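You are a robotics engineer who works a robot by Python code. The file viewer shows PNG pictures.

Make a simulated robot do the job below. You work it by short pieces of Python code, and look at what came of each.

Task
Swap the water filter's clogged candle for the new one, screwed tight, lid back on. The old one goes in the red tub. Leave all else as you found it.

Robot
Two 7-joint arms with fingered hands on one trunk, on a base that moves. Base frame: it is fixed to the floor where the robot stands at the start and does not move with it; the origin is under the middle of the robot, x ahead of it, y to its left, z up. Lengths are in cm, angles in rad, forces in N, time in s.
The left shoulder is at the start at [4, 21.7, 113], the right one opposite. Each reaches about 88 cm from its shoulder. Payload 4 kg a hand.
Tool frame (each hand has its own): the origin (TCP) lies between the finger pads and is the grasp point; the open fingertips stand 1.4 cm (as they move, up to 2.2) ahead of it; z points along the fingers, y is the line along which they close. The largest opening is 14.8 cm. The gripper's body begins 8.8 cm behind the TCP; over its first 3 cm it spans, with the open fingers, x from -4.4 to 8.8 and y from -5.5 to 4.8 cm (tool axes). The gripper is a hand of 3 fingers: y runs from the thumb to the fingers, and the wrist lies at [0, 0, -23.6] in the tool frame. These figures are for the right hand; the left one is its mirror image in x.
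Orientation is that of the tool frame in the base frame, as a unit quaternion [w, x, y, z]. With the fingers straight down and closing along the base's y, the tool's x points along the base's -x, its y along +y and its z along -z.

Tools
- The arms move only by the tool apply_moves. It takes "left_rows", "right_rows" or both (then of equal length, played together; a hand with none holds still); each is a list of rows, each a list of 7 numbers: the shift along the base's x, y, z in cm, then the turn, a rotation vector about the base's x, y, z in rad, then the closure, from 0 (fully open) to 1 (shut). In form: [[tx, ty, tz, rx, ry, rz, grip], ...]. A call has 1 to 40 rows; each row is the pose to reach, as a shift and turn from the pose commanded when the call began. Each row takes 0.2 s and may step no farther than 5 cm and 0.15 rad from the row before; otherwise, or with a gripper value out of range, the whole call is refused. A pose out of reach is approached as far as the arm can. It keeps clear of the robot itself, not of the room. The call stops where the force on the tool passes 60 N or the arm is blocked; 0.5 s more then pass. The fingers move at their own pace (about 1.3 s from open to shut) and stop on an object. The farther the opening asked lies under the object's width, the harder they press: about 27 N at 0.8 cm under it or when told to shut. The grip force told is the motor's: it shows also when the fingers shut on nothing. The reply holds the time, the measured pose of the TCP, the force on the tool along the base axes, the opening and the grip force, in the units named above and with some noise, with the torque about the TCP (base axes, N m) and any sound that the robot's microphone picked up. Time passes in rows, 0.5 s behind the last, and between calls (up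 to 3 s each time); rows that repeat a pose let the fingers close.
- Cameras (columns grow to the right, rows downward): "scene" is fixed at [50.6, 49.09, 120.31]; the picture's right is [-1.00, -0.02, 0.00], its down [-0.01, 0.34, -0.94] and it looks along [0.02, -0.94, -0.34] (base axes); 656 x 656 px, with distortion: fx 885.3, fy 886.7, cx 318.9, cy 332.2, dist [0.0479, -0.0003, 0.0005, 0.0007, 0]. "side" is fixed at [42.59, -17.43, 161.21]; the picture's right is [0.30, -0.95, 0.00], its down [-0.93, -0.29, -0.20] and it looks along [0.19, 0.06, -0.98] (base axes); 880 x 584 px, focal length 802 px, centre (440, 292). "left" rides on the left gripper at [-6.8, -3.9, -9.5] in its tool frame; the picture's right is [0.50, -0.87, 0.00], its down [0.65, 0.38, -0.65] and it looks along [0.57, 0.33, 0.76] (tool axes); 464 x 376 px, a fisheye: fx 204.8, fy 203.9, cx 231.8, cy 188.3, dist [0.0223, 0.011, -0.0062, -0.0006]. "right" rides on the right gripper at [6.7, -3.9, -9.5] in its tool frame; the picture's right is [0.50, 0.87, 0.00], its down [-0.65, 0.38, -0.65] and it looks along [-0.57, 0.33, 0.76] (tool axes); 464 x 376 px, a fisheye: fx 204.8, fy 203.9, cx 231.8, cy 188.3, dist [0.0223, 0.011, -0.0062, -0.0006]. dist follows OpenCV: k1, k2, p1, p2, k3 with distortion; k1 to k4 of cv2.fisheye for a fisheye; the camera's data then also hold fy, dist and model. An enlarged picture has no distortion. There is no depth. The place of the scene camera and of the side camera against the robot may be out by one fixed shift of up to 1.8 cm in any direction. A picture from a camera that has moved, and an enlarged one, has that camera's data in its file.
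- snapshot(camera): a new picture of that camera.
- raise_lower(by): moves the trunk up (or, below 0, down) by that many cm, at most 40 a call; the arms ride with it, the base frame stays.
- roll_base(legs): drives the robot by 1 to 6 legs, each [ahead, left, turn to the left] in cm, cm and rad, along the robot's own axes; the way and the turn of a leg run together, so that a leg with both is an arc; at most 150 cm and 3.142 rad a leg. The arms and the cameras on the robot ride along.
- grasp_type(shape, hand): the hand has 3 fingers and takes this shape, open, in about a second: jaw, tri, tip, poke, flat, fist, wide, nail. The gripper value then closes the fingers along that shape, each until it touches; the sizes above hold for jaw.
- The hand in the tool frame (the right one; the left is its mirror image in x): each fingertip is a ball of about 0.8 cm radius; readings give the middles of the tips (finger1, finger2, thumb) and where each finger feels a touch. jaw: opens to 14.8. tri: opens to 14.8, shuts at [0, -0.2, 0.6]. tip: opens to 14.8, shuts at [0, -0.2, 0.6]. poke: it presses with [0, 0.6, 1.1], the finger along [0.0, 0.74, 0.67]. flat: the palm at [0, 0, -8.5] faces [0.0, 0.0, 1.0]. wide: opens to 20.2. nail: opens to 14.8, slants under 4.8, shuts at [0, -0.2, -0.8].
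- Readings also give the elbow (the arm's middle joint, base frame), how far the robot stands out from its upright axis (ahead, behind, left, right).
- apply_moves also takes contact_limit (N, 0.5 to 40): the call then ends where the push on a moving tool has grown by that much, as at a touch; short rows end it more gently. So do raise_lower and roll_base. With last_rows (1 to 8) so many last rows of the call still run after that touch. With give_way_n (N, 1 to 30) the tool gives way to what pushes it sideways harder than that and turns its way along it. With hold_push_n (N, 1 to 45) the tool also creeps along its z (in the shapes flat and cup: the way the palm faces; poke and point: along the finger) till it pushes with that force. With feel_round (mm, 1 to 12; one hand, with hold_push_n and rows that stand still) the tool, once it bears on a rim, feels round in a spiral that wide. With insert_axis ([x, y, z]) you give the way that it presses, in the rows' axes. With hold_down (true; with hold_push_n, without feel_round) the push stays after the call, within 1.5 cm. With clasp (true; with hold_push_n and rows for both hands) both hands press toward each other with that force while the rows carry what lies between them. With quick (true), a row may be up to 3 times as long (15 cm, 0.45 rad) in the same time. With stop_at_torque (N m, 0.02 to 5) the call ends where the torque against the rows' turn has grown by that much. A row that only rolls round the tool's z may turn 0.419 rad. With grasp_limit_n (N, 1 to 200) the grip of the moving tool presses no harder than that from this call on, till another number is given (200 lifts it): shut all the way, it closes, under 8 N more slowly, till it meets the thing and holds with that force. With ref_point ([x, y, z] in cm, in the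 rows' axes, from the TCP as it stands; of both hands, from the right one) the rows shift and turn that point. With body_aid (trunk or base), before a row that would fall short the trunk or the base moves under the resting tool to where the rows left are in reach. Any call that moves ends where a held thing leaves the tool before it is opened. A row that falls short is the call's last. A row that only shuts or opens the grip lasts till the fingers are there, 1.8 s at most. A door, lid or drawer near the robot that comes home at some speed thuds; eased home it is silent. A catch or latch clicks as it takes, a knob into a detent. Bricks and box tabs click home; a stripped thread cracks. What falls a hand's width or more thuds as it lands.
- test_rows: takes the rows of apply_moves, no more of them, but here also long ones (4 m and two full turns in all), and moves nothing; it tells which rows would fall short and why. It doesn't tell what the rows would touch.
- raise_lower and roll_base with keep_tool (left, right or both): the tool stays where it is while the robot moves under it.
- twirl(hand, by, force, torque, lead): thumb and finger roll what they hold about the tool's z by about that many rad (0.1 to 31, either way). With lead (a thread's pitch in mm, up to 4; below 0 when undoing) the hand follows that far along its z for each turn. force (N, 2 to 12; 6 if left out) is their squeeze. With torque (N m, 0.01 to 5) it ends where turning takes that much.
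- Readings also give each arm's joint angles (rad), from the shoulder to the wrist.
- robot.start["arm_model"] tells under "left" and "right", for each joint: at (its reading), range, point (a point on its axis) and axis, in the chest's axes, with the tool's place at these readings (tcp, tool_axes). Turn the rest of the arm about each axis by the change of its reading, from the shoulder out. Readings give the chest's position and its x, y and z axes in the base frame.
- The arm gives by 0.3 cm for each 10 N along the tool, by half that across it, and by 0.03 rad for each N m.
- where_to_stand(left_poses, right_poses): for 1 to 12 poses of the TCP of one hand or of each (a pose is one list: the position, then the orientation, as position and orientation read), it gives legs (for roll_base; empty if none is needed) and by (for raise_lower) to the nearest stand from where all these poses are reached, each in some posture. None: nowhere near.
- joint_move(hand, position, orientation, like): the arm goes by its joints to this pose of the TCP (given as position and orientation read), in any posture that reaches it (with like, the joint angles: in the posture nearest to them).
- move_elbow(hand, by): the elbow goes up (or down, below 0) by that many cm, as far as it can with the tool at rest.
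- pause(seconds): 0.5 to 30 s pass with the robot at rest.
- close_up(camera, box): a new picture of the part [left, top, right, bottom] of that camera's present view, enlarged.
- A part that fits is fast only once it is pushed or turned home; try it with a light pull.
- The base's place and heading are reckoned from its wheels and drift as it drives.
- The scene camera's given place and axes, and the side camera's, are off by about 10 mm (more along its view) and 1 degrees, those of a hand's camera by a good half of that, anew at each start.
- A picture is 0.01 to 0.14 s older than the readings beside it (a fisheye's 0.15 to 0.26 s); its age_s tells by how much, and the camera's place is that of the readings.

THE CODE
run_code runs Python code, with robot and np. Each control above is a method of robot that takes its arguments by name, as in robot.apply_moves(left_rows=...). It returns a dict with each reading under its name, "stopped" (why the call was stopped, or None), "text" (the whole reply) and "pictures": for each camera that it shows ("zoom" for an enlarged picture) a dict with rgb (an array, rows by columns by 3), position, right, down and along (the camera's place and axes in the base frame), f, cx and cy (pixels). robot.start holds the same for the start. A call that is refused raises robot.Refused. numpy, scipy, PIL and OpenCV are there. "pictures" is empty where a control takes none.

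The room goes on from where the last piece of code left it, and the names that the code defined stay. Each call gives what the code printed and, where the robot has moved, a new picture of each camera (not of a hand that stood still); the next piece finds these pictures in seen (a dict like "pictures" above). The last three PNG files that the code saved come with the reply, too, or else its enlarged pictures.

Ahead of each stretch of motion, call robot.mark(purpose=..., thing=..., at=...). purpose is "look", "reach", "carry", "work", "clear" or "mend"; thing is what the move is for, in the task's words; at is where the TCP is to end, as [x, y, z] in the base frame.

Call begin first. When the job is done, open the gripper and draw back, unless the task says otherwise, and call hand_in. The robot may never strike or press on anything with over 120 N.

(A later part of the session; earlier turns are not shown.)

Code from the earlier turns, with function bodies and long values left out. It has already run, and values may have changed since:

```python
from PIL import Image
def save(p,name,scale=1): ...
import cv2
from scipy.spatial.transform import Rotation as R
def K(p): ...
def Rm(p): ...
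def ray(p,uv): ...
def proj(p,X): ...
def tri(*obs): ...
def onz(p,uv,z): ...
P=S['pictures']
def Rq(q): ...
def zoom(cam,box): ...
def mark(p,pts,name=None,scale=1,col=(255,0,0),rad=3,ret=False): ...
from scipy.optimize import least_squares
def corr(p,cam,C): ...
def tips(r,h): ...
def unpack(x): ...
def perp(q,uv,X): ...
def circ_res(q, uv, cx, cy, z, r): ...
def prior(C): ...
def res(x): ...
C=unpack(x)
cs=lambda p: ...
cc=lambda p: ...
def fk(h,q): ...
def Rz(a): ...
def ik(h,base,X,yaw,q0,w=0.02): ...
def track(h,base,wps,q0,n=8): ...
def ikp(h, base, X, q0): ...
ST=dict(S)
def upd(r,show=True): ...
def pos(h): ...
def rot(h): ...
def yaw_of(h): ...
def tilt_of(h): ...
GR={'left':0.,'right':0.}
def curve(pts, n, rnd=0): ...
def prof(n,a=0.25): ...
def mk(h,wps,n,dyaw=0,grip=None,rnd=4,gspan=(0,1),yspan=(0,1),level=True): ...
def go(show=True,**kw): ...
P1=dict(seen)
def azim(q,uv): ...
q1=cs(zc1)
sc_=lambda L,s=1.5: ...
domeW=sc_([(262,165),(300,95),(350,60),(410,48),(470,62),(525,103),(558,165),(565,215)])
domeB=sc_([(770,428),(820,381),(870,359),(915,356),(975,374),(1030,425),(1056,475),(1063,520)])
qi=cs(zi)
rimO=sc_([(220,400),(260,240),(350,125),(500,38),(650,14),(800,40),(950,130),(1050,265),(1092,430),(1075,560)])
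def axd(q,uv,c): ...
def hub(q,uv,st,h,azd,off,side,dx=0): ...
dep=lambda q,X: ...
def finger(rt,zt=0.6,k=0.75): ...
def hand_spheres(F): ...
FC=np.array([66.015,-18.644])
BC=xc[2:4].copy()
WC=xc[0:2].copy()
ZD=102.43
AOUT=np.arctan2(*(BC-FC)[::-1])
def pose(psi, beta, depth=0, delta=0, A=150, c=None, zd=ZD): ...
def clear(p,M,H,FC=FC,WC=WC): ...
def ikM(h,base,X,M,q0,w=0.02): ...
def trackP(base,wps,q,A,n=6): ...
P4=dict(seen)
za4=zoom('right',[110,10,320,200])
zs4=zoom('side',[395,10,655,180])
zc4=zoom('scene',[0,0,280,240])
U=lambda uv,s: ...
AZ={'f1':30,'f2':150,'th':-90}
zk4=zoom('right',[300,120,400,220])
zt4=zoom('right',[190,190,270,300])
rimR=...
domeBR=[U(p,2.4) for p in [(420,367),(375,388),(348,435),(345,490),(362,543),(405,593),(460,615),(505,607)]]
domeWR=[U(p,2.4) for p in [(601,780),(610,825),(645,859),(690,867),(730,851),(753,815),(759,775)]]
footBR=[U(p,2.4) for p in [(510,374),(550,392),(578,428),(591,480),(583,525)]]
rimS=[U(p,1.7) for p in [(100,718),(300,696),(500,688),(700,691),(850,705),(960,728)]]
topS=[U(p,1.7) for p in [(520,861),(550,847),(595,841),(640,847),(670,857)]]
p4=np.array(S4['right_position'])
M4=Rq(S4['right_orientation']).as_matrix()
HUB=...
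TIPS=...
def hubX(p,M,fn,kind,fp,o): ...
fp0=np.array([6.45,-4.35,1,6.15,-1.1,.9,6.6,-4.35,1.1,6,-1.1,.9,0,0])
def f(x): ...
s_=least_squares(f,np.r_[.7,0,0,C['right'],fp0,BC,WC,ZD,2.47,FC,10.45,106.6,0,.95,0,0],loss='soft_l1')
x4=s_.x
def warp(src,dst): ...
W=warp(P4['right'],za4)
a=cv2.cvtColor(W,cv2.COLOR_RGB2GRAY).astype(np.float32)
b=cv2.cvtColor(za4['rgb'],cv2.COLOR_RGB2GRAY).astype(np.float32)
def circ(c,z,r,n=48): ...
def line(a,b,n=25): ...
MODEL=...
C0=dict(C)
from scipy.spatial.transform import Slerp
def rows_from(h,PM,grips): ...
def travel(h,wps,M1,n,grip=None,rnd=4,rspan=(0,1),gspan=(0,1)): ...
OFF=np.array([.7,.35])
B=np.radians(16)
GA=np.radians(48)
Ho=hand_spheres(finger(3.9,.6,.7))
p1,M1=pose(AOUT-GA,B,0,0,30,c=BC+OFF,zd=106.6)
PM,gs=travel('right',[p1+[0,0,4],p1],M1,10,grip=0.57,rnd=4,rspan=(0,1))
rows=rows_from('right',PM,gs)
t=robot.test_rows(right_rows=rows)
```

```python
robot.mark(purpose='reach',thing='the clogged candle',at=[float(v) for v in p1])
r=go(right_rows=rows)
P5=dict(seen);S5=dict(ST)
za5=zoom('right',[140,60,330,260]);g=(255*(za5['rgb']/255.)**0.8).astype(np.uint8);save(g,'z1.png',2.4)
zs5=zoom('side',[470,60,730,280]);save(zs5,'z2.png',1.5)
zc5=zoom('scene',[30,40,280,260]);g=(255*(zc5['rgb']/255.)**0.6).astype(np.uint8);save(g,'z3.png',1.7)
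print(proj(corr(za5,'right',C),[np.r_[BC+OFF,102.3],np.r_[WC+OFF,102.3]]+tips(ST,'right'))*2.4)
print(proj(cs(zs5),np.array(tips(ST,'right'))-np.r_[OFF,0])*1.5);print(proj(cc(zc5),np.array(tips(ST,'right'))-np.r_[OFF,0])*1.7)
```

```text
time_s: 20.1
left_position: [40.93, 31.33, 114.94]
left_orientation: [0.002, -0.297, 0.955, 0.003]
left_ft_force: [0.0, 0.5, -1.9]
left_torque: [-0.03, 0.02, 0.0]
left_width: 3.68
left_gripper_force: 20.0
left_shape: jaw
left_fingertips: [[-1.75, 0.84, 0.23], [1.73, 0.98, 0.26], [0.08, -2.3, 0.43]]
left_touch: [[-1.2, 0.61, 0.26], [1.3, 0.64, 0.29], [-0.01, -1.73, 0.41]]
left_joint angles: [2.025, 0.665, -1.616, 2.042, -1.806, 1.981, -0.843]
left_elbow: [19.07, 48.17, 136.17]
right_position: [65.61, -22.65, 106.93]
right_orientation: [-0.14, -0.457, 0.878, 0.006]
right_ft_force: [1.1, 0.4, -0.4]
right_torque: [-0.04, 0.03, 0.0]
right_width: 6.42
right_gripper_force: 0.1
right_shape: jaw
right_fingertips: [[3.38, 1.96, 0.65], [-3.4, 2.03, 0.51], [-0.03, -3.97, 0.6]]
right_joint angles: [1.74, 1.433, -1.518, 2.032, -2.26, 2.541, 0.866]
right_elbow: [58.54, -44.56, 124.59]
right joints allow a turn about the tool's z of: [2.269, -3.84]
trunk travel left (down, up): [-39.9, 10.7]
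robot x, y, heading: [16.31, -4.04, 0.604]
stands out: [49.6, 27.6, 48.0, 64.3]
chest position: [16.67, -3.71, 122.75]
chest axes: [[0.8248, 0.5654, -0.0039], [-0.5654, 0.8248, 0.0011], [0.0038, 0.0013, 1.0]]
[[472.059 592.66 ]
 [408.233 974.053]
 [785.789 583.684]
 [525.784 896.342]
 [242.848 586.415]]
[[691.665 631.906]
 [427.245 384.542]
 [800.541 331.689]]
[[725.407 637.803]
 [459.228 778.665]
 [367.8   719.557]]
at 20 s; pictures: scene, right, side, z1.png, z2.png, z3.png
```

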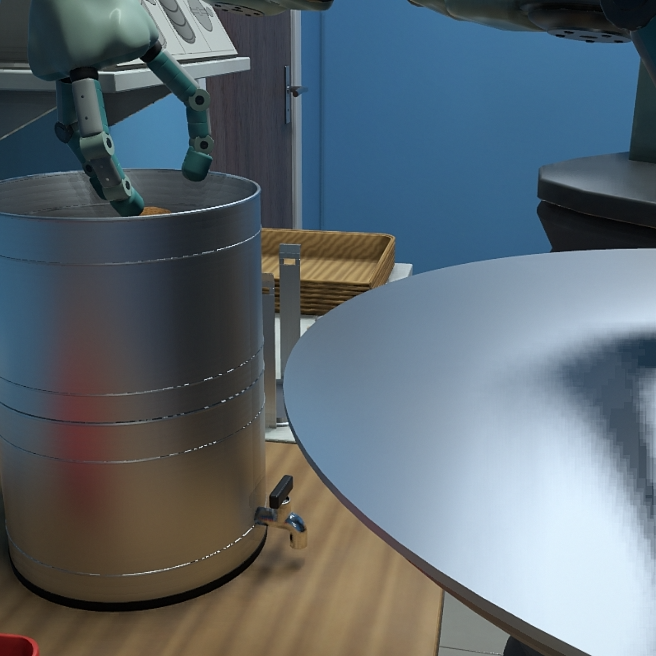

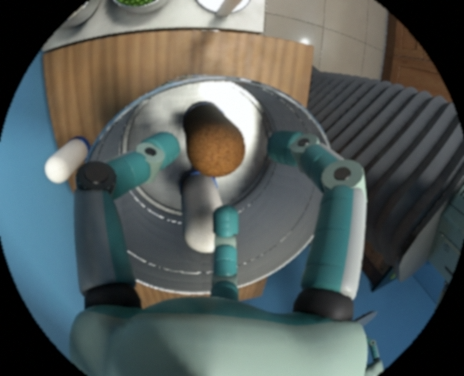

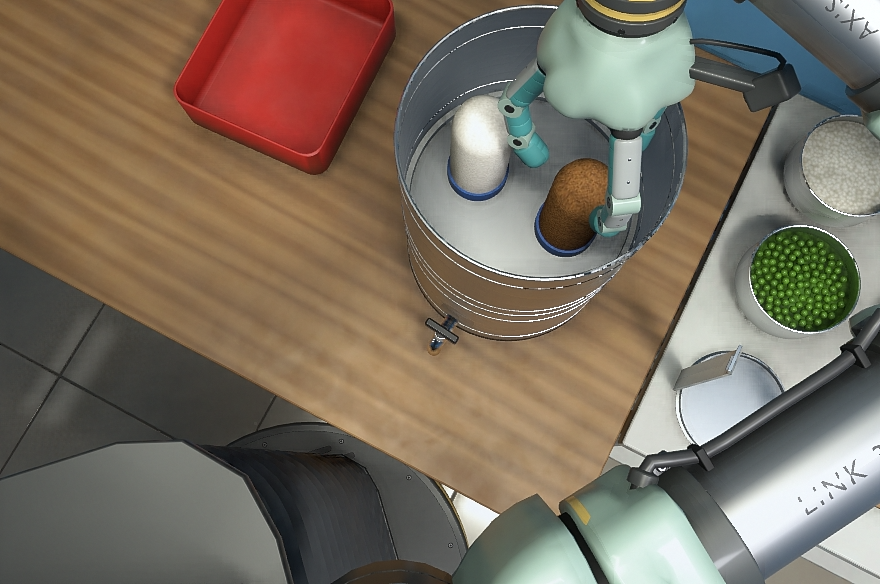

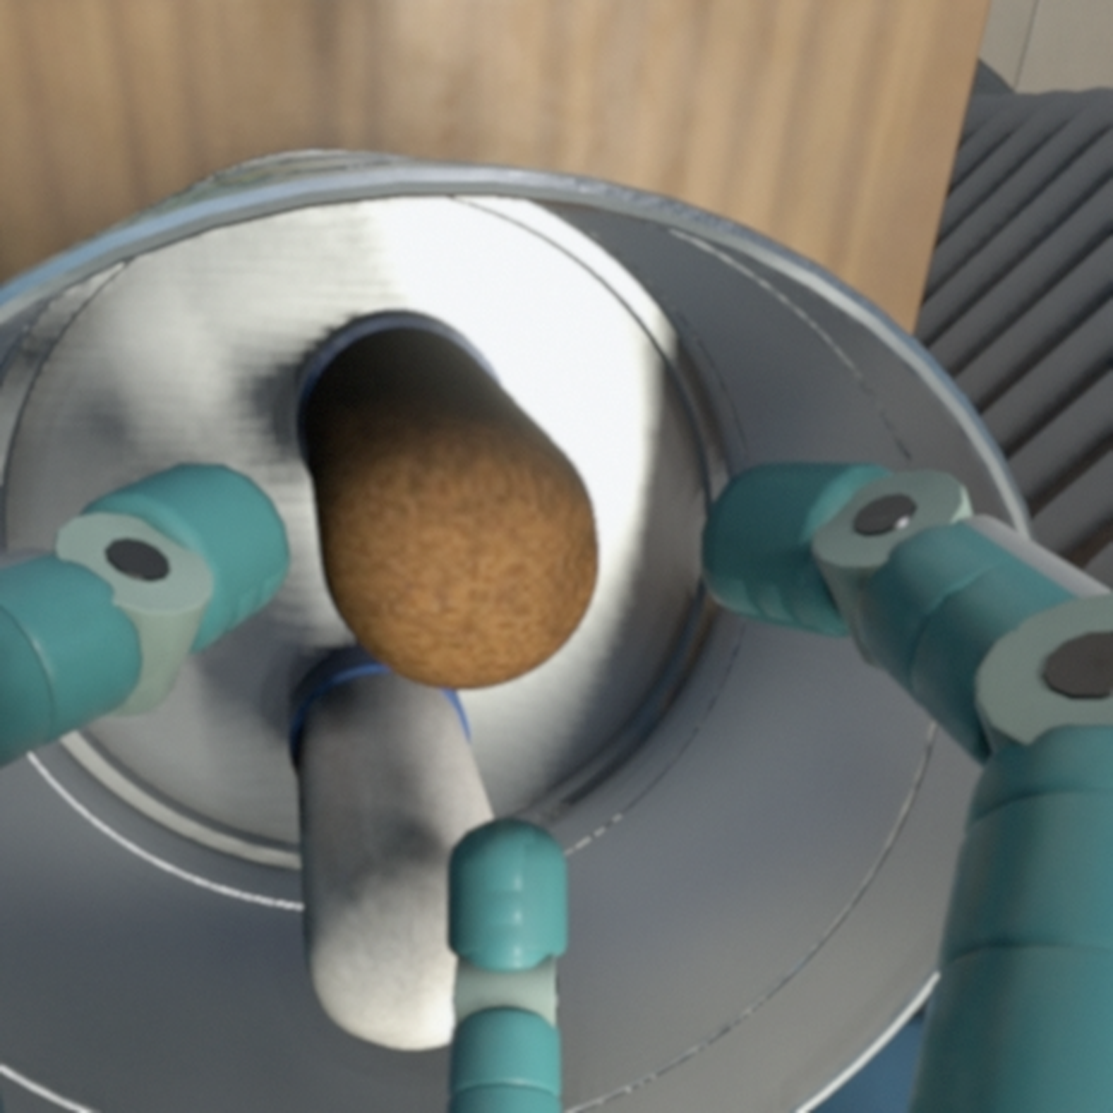

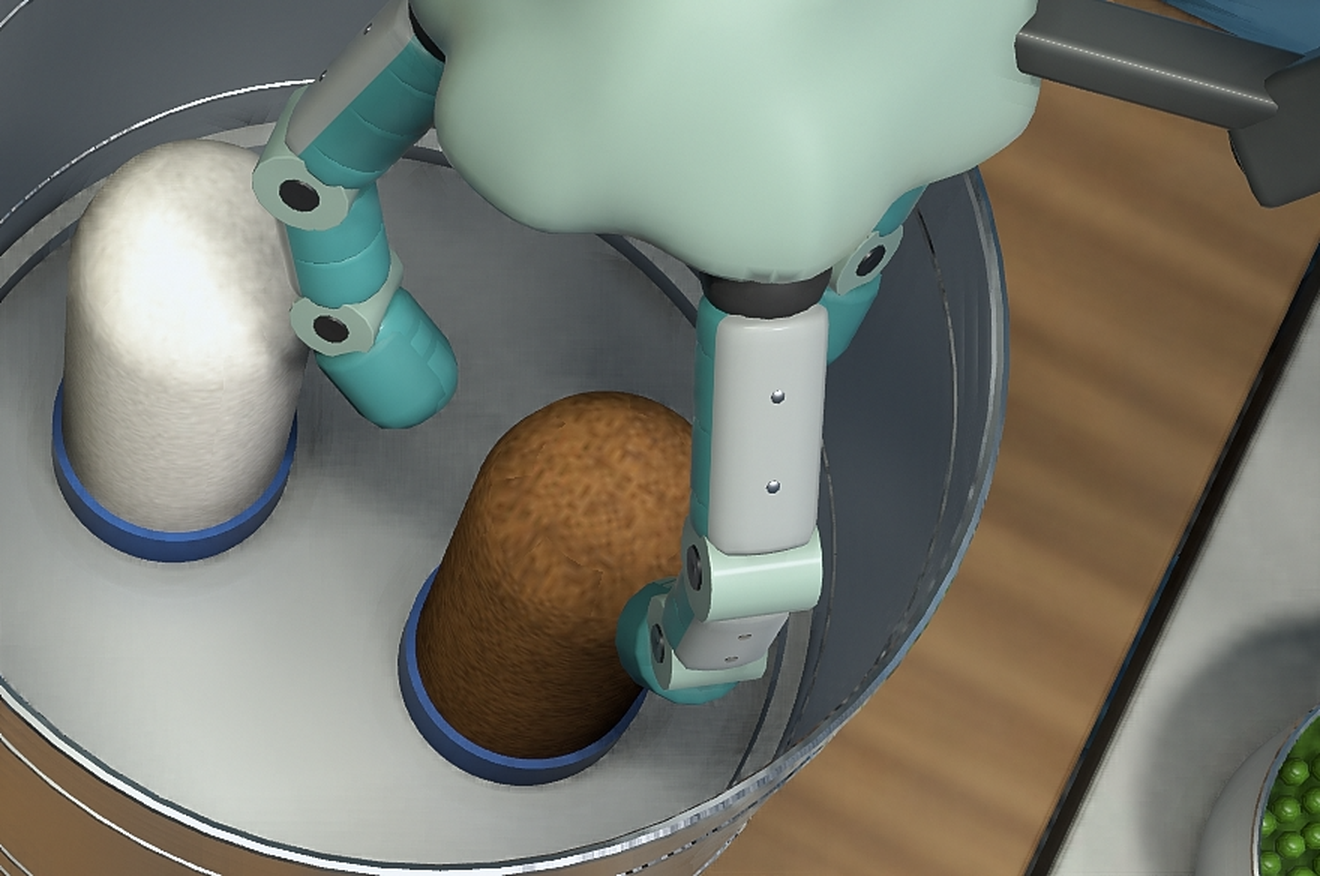

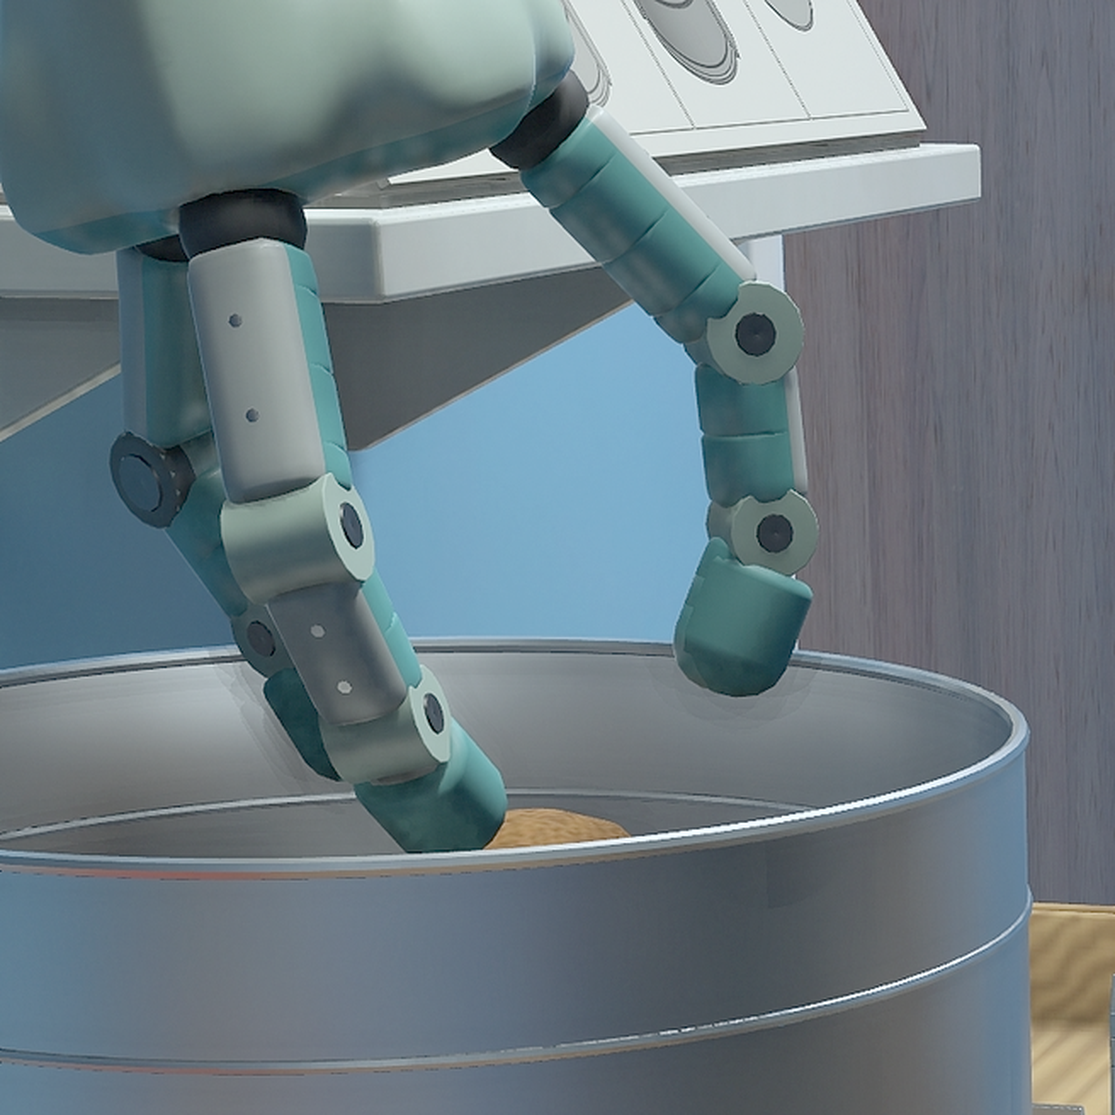

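```python
TIPS5=[('right',za5,[U(p,2.4) for p in [(225,468),(262,492),(288,540),(280,580)]],2),
      ('right',za5,[U(p,2.4) for p in [(750,468),(718,498),(703,545),(710,590)]],0),
      ('right',za5,[U(p,2.4) for p in [(450,865),(470,835),(508,820),(545,832),(566,865)]],1),
      ('scene',zc5,[U(p,1.7) for p in [(674,640),(685,672),(720,692),(750,695),(778,678)]],0),
      ('scene',zc5,[U(p,1.7) for p in [(495,770),(507,800),(500,830),(485,848)]],1),
      ('side',zs5,[U(p,1.5) for p in [(448,340),(458,375),(445,407),(415,426),(388,429),(365,417)]],1),
      ('side',zs5,[U(p,1.5) for p in [(660,581),(630,602),(616,640),(628,672)]],0)]
dB5=[U(p,2.4) for p in [(324,560),(340,615),(385,663),(440,686),(500,683),(555,648),(590,595),(596,540),(575,475)]]
dW5=[U(p,2.4) for p in [(313,980),(335,1022),(375,1044),(415,1050)]]
rim5=[U(p,2.4) for p in [(0,287),(100,232),(600,183),(700,208),(800,255),(900,330),(970,410),(1020,500)]]
fB5=[U(p,2.4) for p in [(300,410),(320,352),(360,321),(400,312),(445,325),(485,362)]]
p5=np.array(S5['right_position']);M5=Rq(S5['right_orientation']).as_matrix()
BC=np.array([64.72,-23.04]);WC=np.array([67.44,-14.3]);FC=(BC+WC)/2;ZD=102.27
def f(x):
    off=x[:3];C2=dict(C);C2['right']=x[3:9];rt,tr,tz=x[9:12]
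    o=list((x[3:6])/[.5,.5,.8])+list((x[6:9])/.008)+[off[2]/.2,(rt-.95)/.1,tr/.15,tz/.15]
    def cam(p,c):
        q=corr(p,c,C2)
        if c=='right': q['position']=q['position']-off
        return q
    for c,p,uvs,i in TIPS5:
        a=np.radians((30,150,-90)[i]);X=p5-off+M5@[(3.95+tr)*np.cos(a),(3.95+tr)*np.sin(a),.6+tz];q=cam(p,c)
        o+=[(np.linalg.norm(perp(q,uv,X))-rt)/.1 for uv in uvs]
    q=cam(za5,'right')
    o+=[circ_res(q,uv,FC[0],FC[1],106.63,10.43)/.15 for uv in rim5]
    o+=[(np.linalg.norm(perp(q,uv,np.r_[BC,ZD]))-2.47)/.06 for uv in dB5]+[(np.linalg.norm(perp(q,uv,np.r_[WC,ZD]))-2.47)/.1 for uv in dW5]
    o+=[circ_res(q,uv,BC[0],BC[1],92.8,2.7)/.15 for uv in fB5]
    return np.array(o)
s_=least_squares(f,np.r_[.7,0,0,np.zeros(6),.95,0,0]);x5=s_.x
print(s_.cost,len(s_.fun));print('off',x5[:3],'cam',x5[3:9],x5[9:]);print(np.round(s_.fun,1))
print(np.sqrt(np.diag(np.linalg.inv(s_.jac.T@s_.jac))))
```

```text
21.44795993792742 69
off [ 0.558 -0.024  0.006] cam [ 0.584  0.331 -0.994 -0.001  0.014 -0.006] [1.008 0.299 0.049]
[ 1.2  0.7 -1.2 -0.1  1.7 -0.7  0.   0.6  2.   0.3  0.1 -0.7 -0.8 -1.
 -0.2 -0.7 -0.7  0.4  0.5 -1.  -1.7 -1.4 -0.3  0.1  0.5  0.1  0.7  0.7
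 -0.2  0.5  0.6  0.5  0.7  1.3  1.2  0.6  0.5 -0.2 -0.3 -0.1  0.4  0.4
  0.2  0.5  0.4  0.6  0.6  0.6  0.6  0.7 -0.8 -0.3 -0.6 -0.3 -0.2 -1.
 -0.6 -1.  -1.1 -2.3 -0.7 -0.3  0.4 -1.  -0.8 -0.7 -0.3 -0.4 -0.2]
[0.045 0.039 0.12  0.094 0.116 0.12  0.005 0.006 0.005 0.034 0.049 0.121]
at 20 s; pictures: none, as the robot has not moved
```

```python
C['right']=x5[3:9].copy()*np.array([.8,.8,.6,1,.8,1])
OFF=np.array([.6,0.]);BA=BC+OFF;FA=FC+OFF;WA=WC+OFF;AOUT=np.arctan2(*(BC-FC)[::-1]);ZG=102.05
p2,M2=pose(AOUT-GA,B,0,0,30,c=BA,zd=ZG)
PM,gs=travel('right',[p2+[0,0,2.5],p2],M2,7,grip=0.605,rnd=1.5,gspan=(.4,1))
print([ (min(c[0]),c[1]) for c in [clear(p,M,hand_spheres(finger(.8+7.4*(1-g),.6,.7)),FA,WA) for (p,M),g in zip(PM,gs)]])
rows=rows_from('right',PM,gs)
robot.mark(purpose='reach',thing='the clogged candle',at=[float(v) for v in p2])
r=go(right_rows=rows,contact_limit=8,show=False)
print(r['stopped'],pos('right'),p2,ST['right_ft_force'],ST.get('right_touch'))
if r['stopped'] is None:
    r=go(right_rows=[[0,0,0,0,0,0,.85]]*3,grasp_limit_n=25)
    T=np.array(tips(ST,'right'));print(T)
    s_=least_squares(lambda v:np.hypot(np.linalg.norm(T[:,:2]-v[:2],axis=1),np.maximum(0,T[:,2]-ZD))-v[2],[*BA,3.1]);print('axis',s_.x)
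```

```text
[(1.37, 2.26), (1.28, 1.78), (0.95, 1.34), (0.63, 1.01), (0.4, 0.77), (0.42, 0.64), (0.43, 0.53)]
right 7 rows, max step 0.78 cm 0.001 rad
None [ 65.4  -23.06 102.46] [ 65.42  -22.994 102.435] [0.0, -0.3, -0.3] None
time_s: 24.6
left_position: [40.93, 31.31, 114.96]
left_orientation: [0.002, -0.296, 0.955, 0.002]
left_ft_force: [-0.3, -0.5, -1.8]
left_mean force: [0.14, 0.13, -2.41]
left_torque: [-0.02, 0.02, 0.04]
left_width: 3.72
left_gripper_force: 19.7
left_shape: jaw
left_fingertips: [[-1.65, 1.05, 0.37], [1.73, 0.98, 0.26], [0.0, -2.2, 0.27]]
left_touch: [[-1.2, 0.67, 0.3], [1.27, 0.66, 0.24], [0.02, -1.74, 0.31]]
left_joint angles: [2.025, 0.665, -1.616, 2.042, -1.806, 1.981, -0.843]
left_elbow: [19.07, 48.17, 136.17]
right_position: [65.41, -23.18, 102.28]
right_orientation: [-0.138, -0.457, 0.879, 0.006]
right_ft_force: [0.8, -0.2, -0.2]
right_mean force: [0.15, 0.4, 0.34]
right_torque: [0.03, -0.14, 0.03]
right_width: 4.38
right_gripper_force: 25.2
right_shape: jaw
right_fingertips: [[2.53, 1.47, 0.57], [-2.59, 1.59, 0.5], [0.03, -2.7, 0.54]]
right_touch: [[2.2, 1.31, 0.42], [-2.37, 1.26, 0.63], [-0.07, -2.29, 0.63]]
right_joint angles: [1.602, 1.464, -1.522, 2.061, -2.189, 2.32, 0.993]
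right_elbow: [58.1, -45.13, 123.2]
right joints allow a turn about the tool's z of: [2.094, -4.014]
trunk travel left (down, up): [-39.9, 10.7]
robot x, y, heading: [16.3, -4.04, 0.604]
stands out: [49.5, 27.6, 48.0, 64.5]
chest position: [16.69, -3.73, 122.75]
chest axes: [[0.8248, 0.5654, -0.0039], [-0.5654, 0.8248, 0.0014], [0.004, 0.0011, 1.0]]
[[ 62.713 -24.425 102.532]
 [ 65.422 -20.228 101.402]
 [ 67.423 -24.839 101.399]]
axis [ 65.199 -23.065   2.846]
at 25 s; pictures: scene, right, side
```

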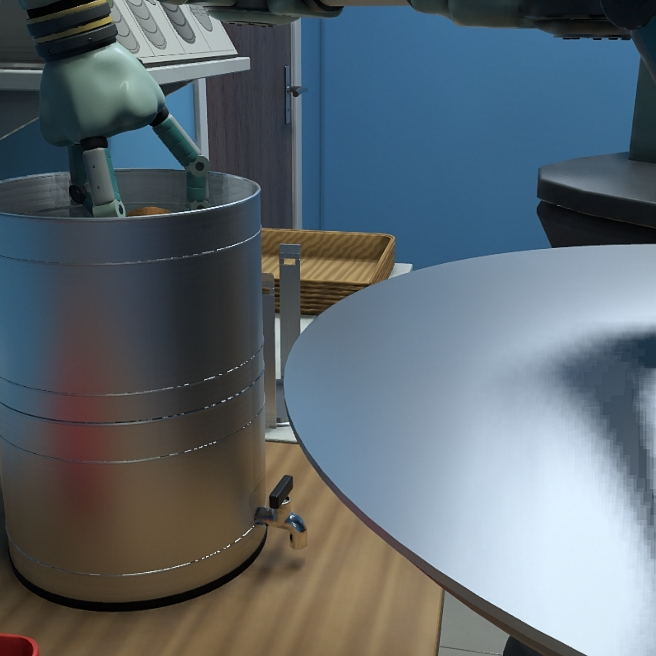

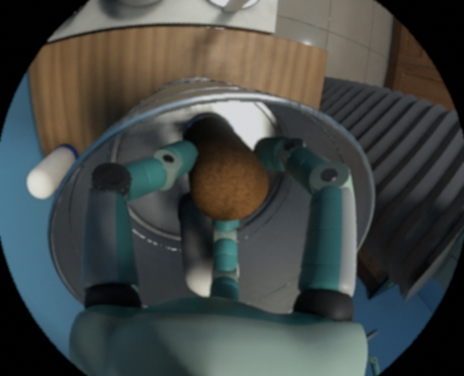

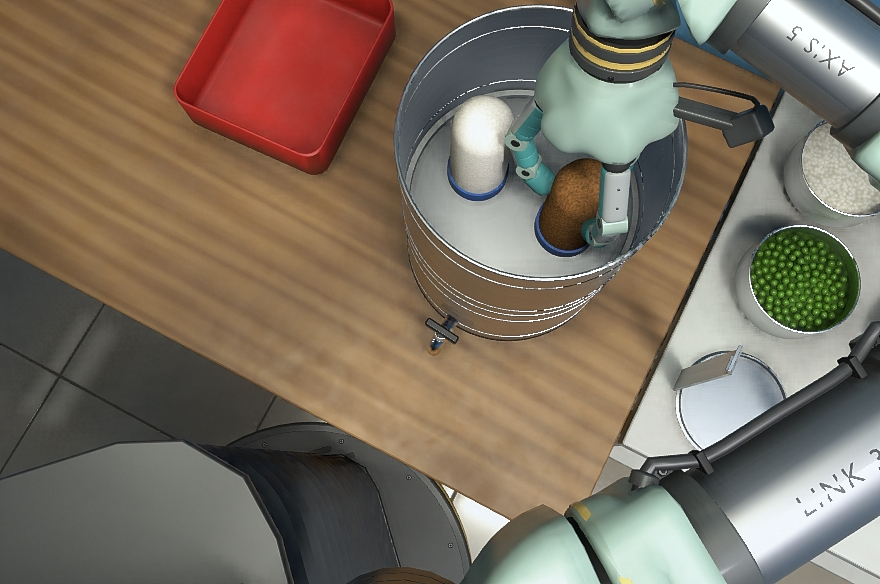

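```python
BA=np.array([65.23,-23.06]);FA=BA+(FC-BC);WA=BA+(WC-BC)
def brief(r,h='right'):
    print('stop',r['stopped'],'| pos',pos(h),'F',r.get(h+'_ft_force'),r.get(h+'_mean force'),'T',r.get(h+'_torque'),'w',r.get(h+'_width'),'g',r.get(h+'_gripper_force'),'q',np.round(r[h+'_joint angles'],2),'el',r[h+'_elbow'])
    for l in r['text'].split('\n'):
        if any(k in l.lower() for k in('sound','click','heard','thud','crack','slip','short')): print('   ',l)
def gam(A):
    v=rot('right').apply([np.cos(np.radians(A)),np.sin(np.radians(A)),0]);return (np.arctan2(v[1],v[0])-AOUT+np.pi)%(2*np.pi)-np.pi
def turn_rows(ang,n,dz=0,g=None,a=.2):
    g=GR['right'] if g is None else g
    return [[0,0,float(dz*s),0,0,float(ang*s),g] for s in prof(n,a)]
def refpt(c): p=pos('right');return [float(c[0]-p[0]),float(c[1]-p[1]),0.]
def axis_tips():
    T=np.array(tips(ST,'right'));return least_squares(lambda v:np.hypot(np.linalg.norm(T[:,:2]-v[:2],axis=1),np.maximum(0,T[:,2]-ZD))-v[2],[*pos('right')[:2],3.]).x
zb0=zoom('side',[430,85,640,265]);zt0=zoom('side',[400,300,500,370])
robot.mark(purpose='work',thing='the clogged candle',at=[65.3,-22.9,102.4])
print('gamma',np.degrees(gam(30)))
r=go(right_rows=turn_rows(0.45,6,0.03),ref_point=refpt(BA),stop_at_torque=1.5,show=False);brief(r);print('gamma',np.degrees(gam(30)),axis_tips(),ST['right_fingertips'])
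zb1=zoom('side',[430,85,640,265]);zt1=zoom('side',[400,300,500,370])
save(np.vstack([zb0['rgb'],zb1['rgb']]),'z1.png')
```

```text
gamma -47.77412611530893
stop None | pos [ 65.49 -22.9  102.35] F [1.9, 0.9, -1.3] None T [0.08, -0.15, -0.13] w 4.37 g 25.5 q [ 1.64  1.42 -1.56  2.13 -2.31  2.4   0.6 ] el [58.91, -44.58, 123.3]
gamma -22.5605549041303 [ 65.312 -22.843   2.886] [[2.42, 1.57, 0.64], [-2.71, 1.49, 0.45], [-0.02, -2.79, 0.52]]
at 26 s; pictures: scene, right, side, z1.png
```

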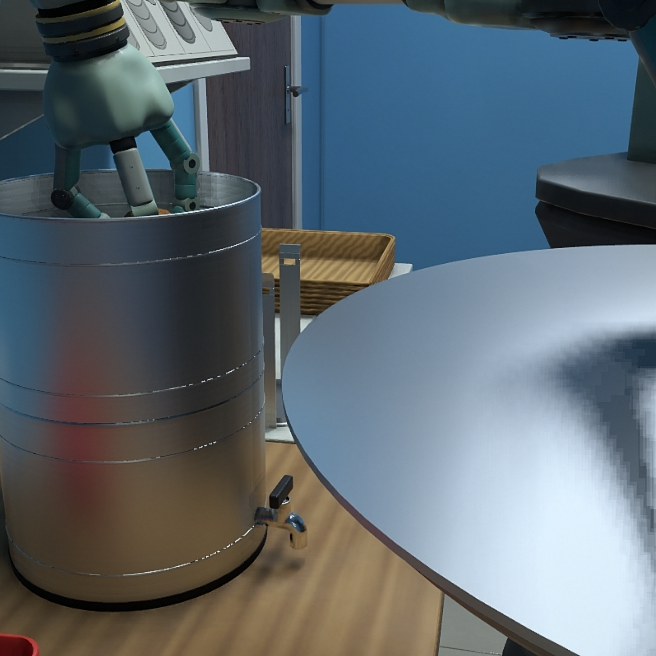

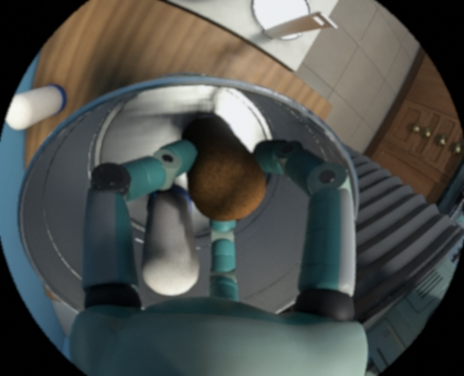

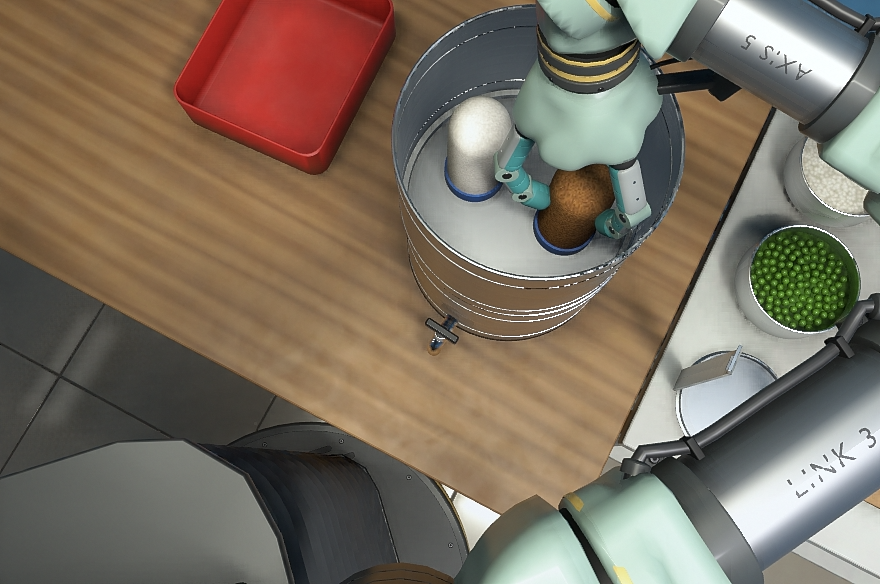

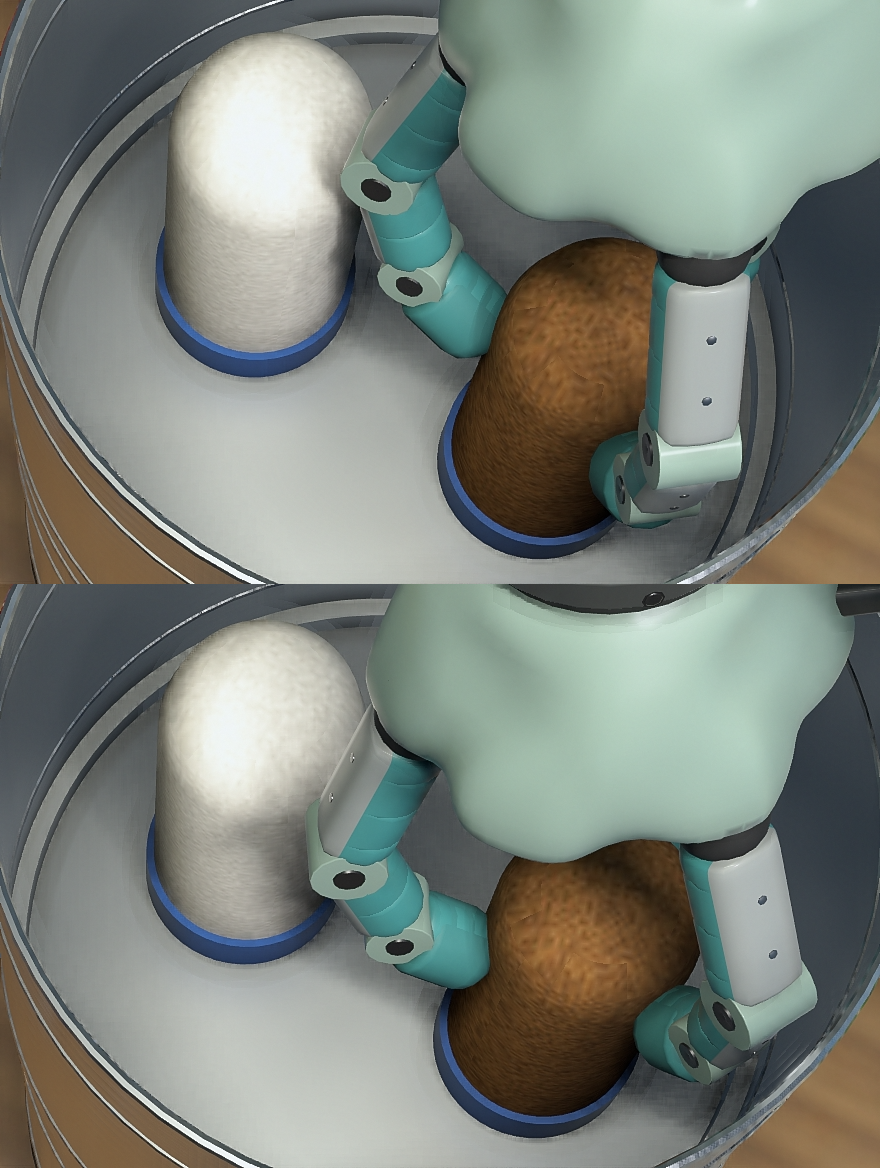

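```python
def crop(p,box,s):
    return np.array(Image.fromarray(p['rgb']).crop(box).resize((int((box[2]-box[0])*s),int((box[3]-box[1])*s)),Image.LANCZOS))
def enh(a): 
    a=a.astype(float);b=cv2.GaussianBlur(a,(0,0),12);return np.clip(b+2.5*(a-b),0,255).astype(np.uint8)
save(np.hstack([enh(crop(zb0,(470,220,720,470),2.6)),enh(crop(zb1,(470,220,720,470),2.6))]),'z1.png')
zc6=zoom('scene',[0,150,280,430])
W0=warp(P5['scene'],zc6)
save(np.hstack([W0,zc6['rgb']]),'z2.png')
d=np.abs(seen['scene']['rgb'].astype(int)-P5['scene']['rgb'].astype(int)).sum(2)
save(np.clip(d*3,0,255).astype(np.uint8)[140:640,0:330],'z3.png',2)
```

```text
at 26 s; pictures: z1.png, z2.png, z3.png
```

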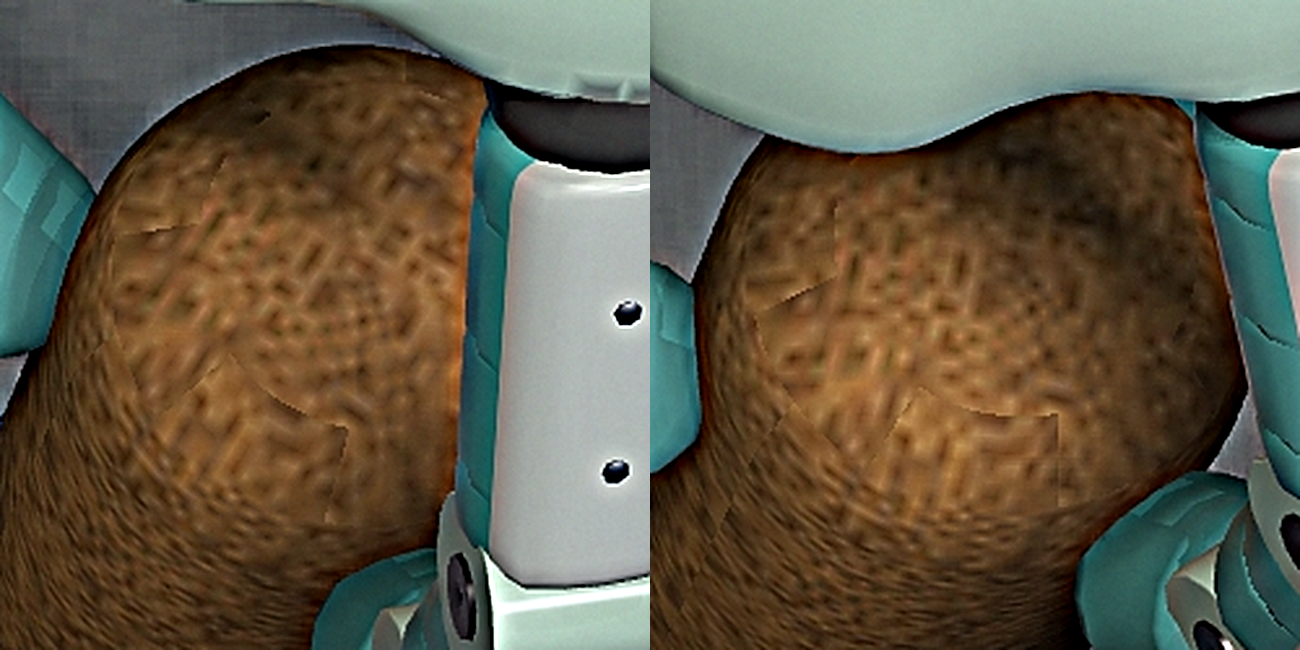

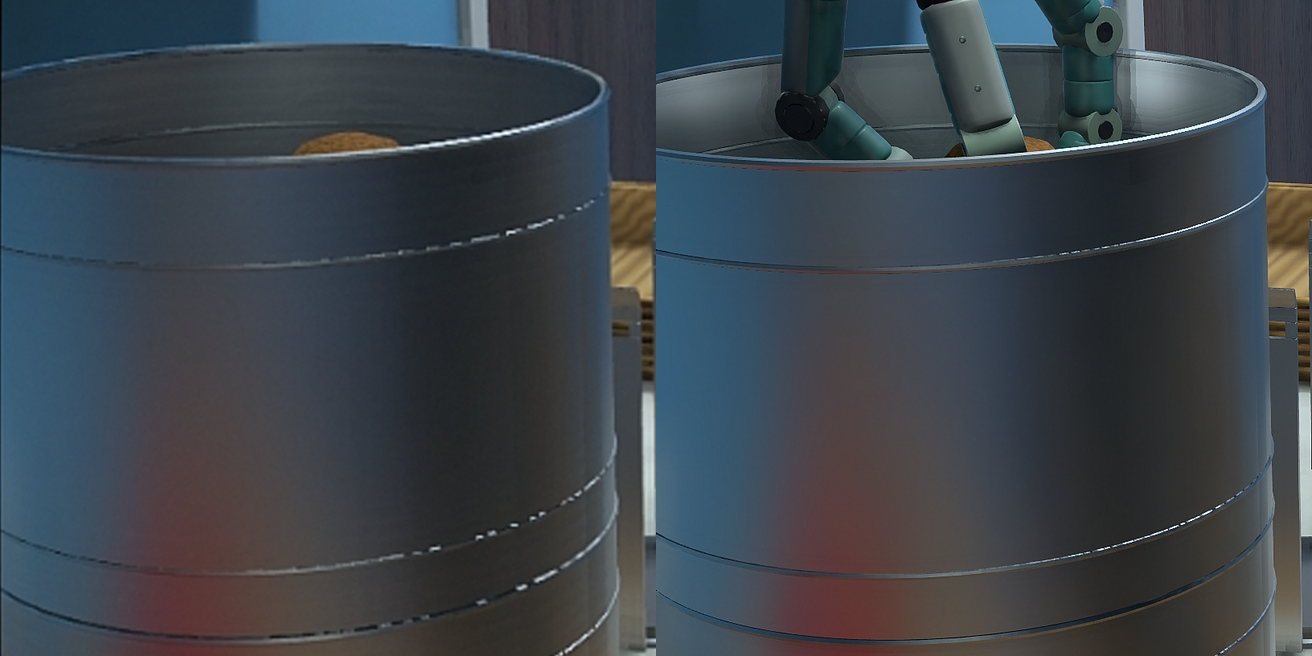

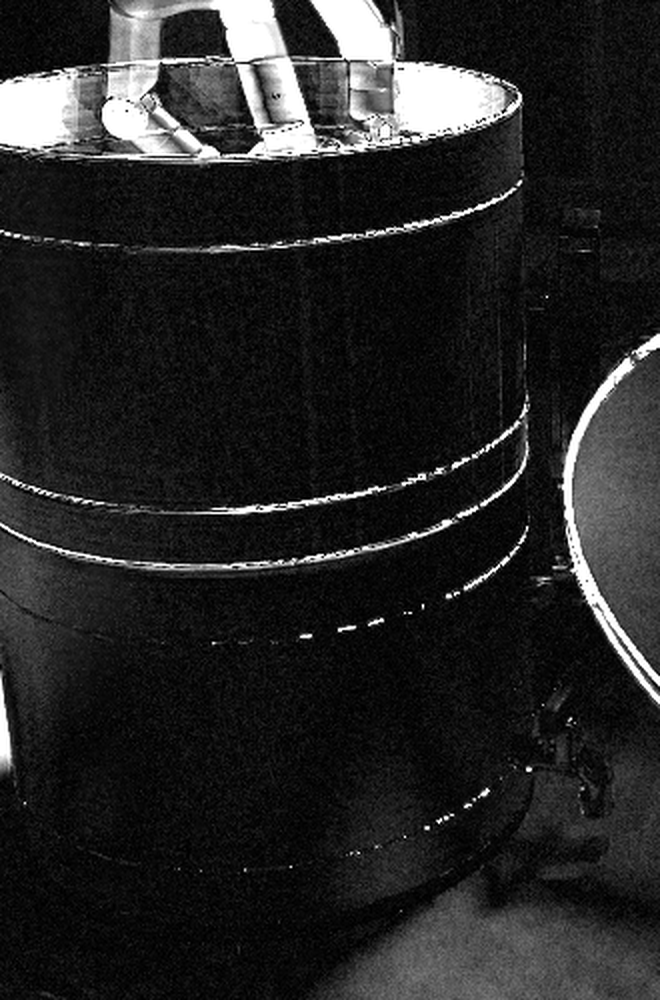

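```python
BA=np.array([65.28,-22.9]);FA=FC+OFF+[0,.2];WA=WC+OFF+[-.1,.28]
ang=GA-gam(30)
r=go(right_rows=turn_rows(ang,11,0.08),ref_point=refpt(BA),stop_at_torque=1.0,show=False);brief(r);print('gamma',np.degrees(gam(30)),axis_tips(),ST['right_fingertips'])
zb2=zoom('side',[430,85,640,265])
save(np.vstack([zb1['rgb'],zb2['rgb']]),'z1.png')
```

```text
stop None | pos [ 65.17 -22.73 102.33] F [0.5, -1.2, -3.6] None T [0.17, 0.05, -0.03] w 4.37 g 25.2 q [ 1.76  1.45 -1.67  2.41 -2.51  2.34 -0.4 ] el [57.97, -45.11, 123.97]
gamma 48.22734585007159 [ 65.089 -22.972   2.943] [[2.66, 1.45, 0.62], [-2.65, 1.64, 0.49], [-0.02, -2.79, 0.52]]
at 29 s; pictures: scene, right, side, z1.png
```

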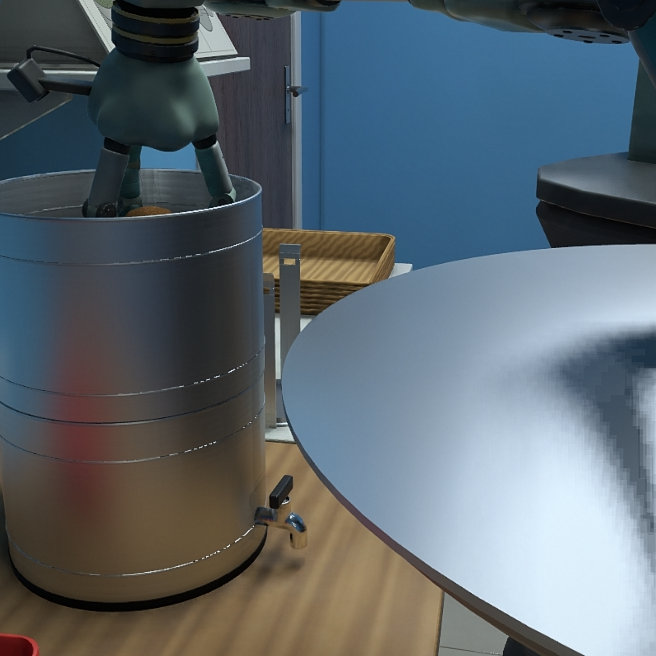

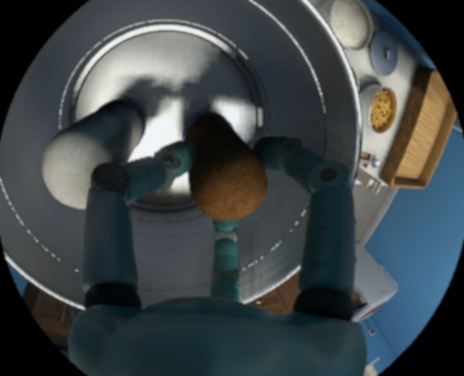

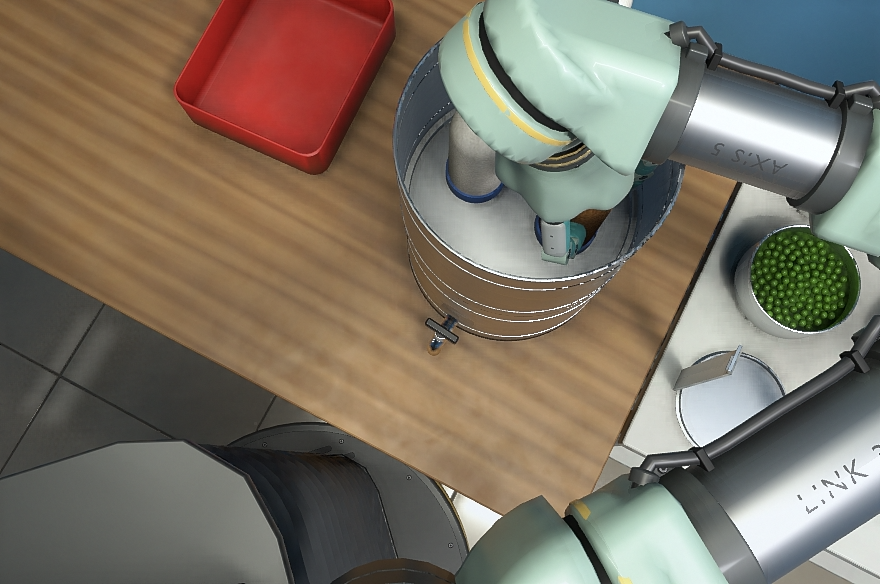

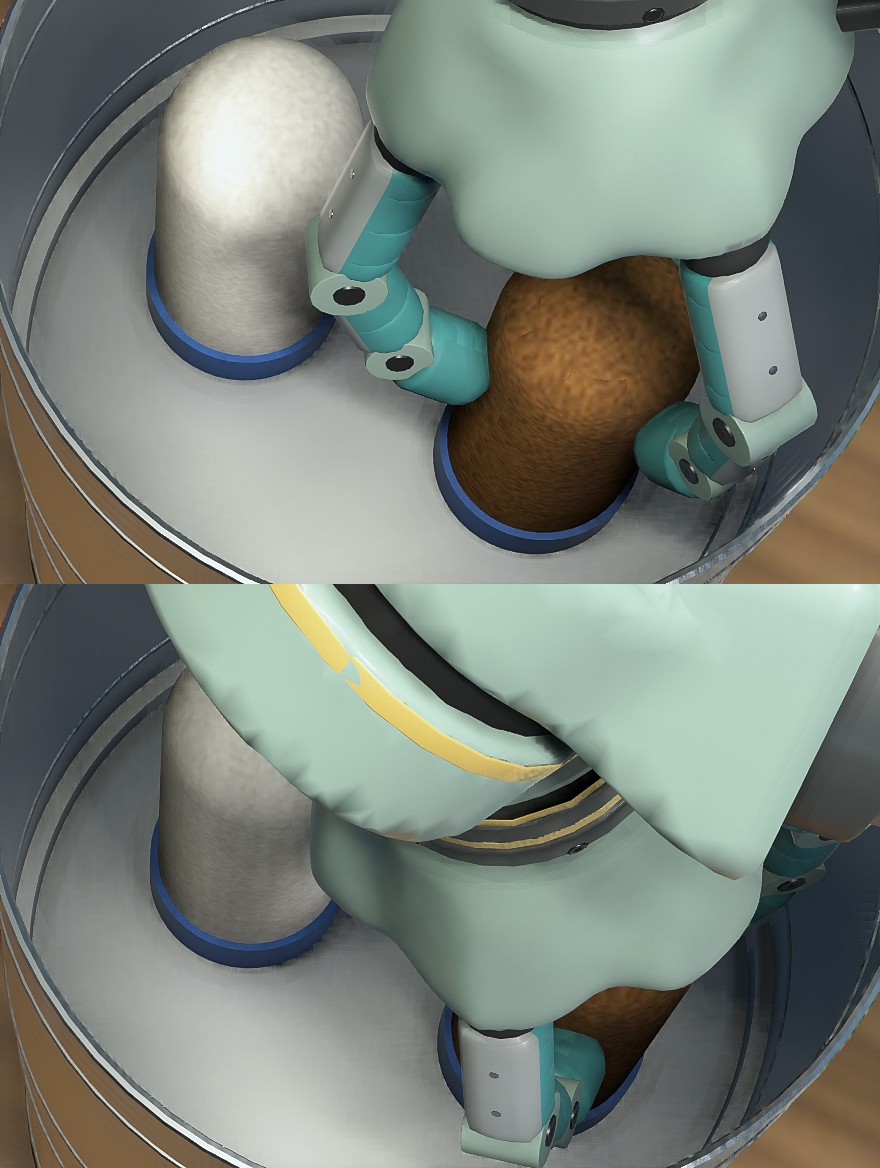

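```python
Hopen=hand_spheres(finger(3.7,.6,.7))
def clear3(p,M,H):
    w,c=clear(p,M,H,FA,WA);_,b=clear(p,M,H,FA,BA);return (min(w),c,b)
def regrip_path(A,g1,n,rise,zg=None,back=None):
    zg=ZG if zg is None else zg
    R0=rot('right');G0=pos('right')+R0.apply([0,0,.4]);p1,M1=pose(AOUT+g1,B,0,0,A,c=BA,zd=zg);G1=np.r_[BA,zg];PM=[]
    sl=Slerp([0,1],R.concatenate([R0,R.from_matrix(M1)]));g0=gam(A)
    for s in prof(n,.25):
        M=sl(s).as_matrix() if not back else pose(AOUT+g0+(g1-g0)*s,B,0,0,A)[1]
        G=G0+(G1-G0)*s+[0,0,rise*np.sin(np.pi*s)]
        if back: G[:2]+=back*np.sin(np.pi*s)*(FA-BA)/np.linalg.norm(FA-BA)
        PM.append((G-M@[0,0,.4],M))
    return PM
BA=np.array([65.2,-22.96]);FA=FC+OFF+[-.03,.13];WA=WC+OFF+[-.15,.2];ZG=102.1
PM=regrip_path(150,-GA,6,0.6)
print([clear3(p,M,Hopen) for p,M in PM])
rows=[[0,0,0,0,0,0,.61]]+rows_from('right',PM,[.61]*len(PM));rows+=[rows[-1][:6]+[.85]]
t=robot.test_rows(right_rows=rows);print(t['text'])
if 'every row is in reach' in t['text'] and min(min(clear3(p,M,Hopen)[:2]) for p,M in PM)>0.1:
    robot.mark(purpose='work',thing='the clogged candle',at=[float(v) for v in PM[-1][0]])
    r=go(right_rows=rows,show=False);brief(r);print('gamma',np.degrees(gam(150)),axis_tips(),ST['right_fingertips'],ST.get('right_touch'))
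    rows=turn_rows(GA-gam(150),14,0.1);t=robot.test_rows(right_rows=rows);print(t['text'])
```

```text
[(0.44, 0.52, 0.21), (0.5, 0.6, 0.28), (0.79, 0.64, 0.3), (0.54, 0.67, 0.27), (0.45, 0.65, 0.25), (0.44, 0.64, 0.25)]
right 6 rows, max step 0.34 cm 0.121 rad
every row is in reach
right fingertips at the last pose, as now bent (base frame): [[67.6, -24.8, 101.7], [62.6, -24.3, 103.0], [65.5, -20.2, 101.8]]
stop None | pos [ 65.41 -22.86 102.82] F [-0.7, 1.0, -0.2] None T [0.07, 0.02, 0.06] w 4.28 g 25.1 q [ 1.74  1.46 -1.66  2.07 -2.16  2.29 -1.08] el [57.93, -45.17, 123.67]
gamma -47.88723691731145 [ 65.208 -23.06    2.876] [[2.56, 1.42, 0.56], [-2.56, 1.54, 0.65], [0.08, -2.76, 0.6]] [[2.12, 1.32, 0.75], [-2.35, 1.35, 0.55], [0.14, -2.42, 0.64]]
every row is in reach
right fingertips at the last pose, as now bent (base frame): [[67.0, -20.6, 101.8], [66.9, -25.6, 103.0], [62.7, -23.2, 101.8]]
at 33 s; pictures: scene, right, side
```

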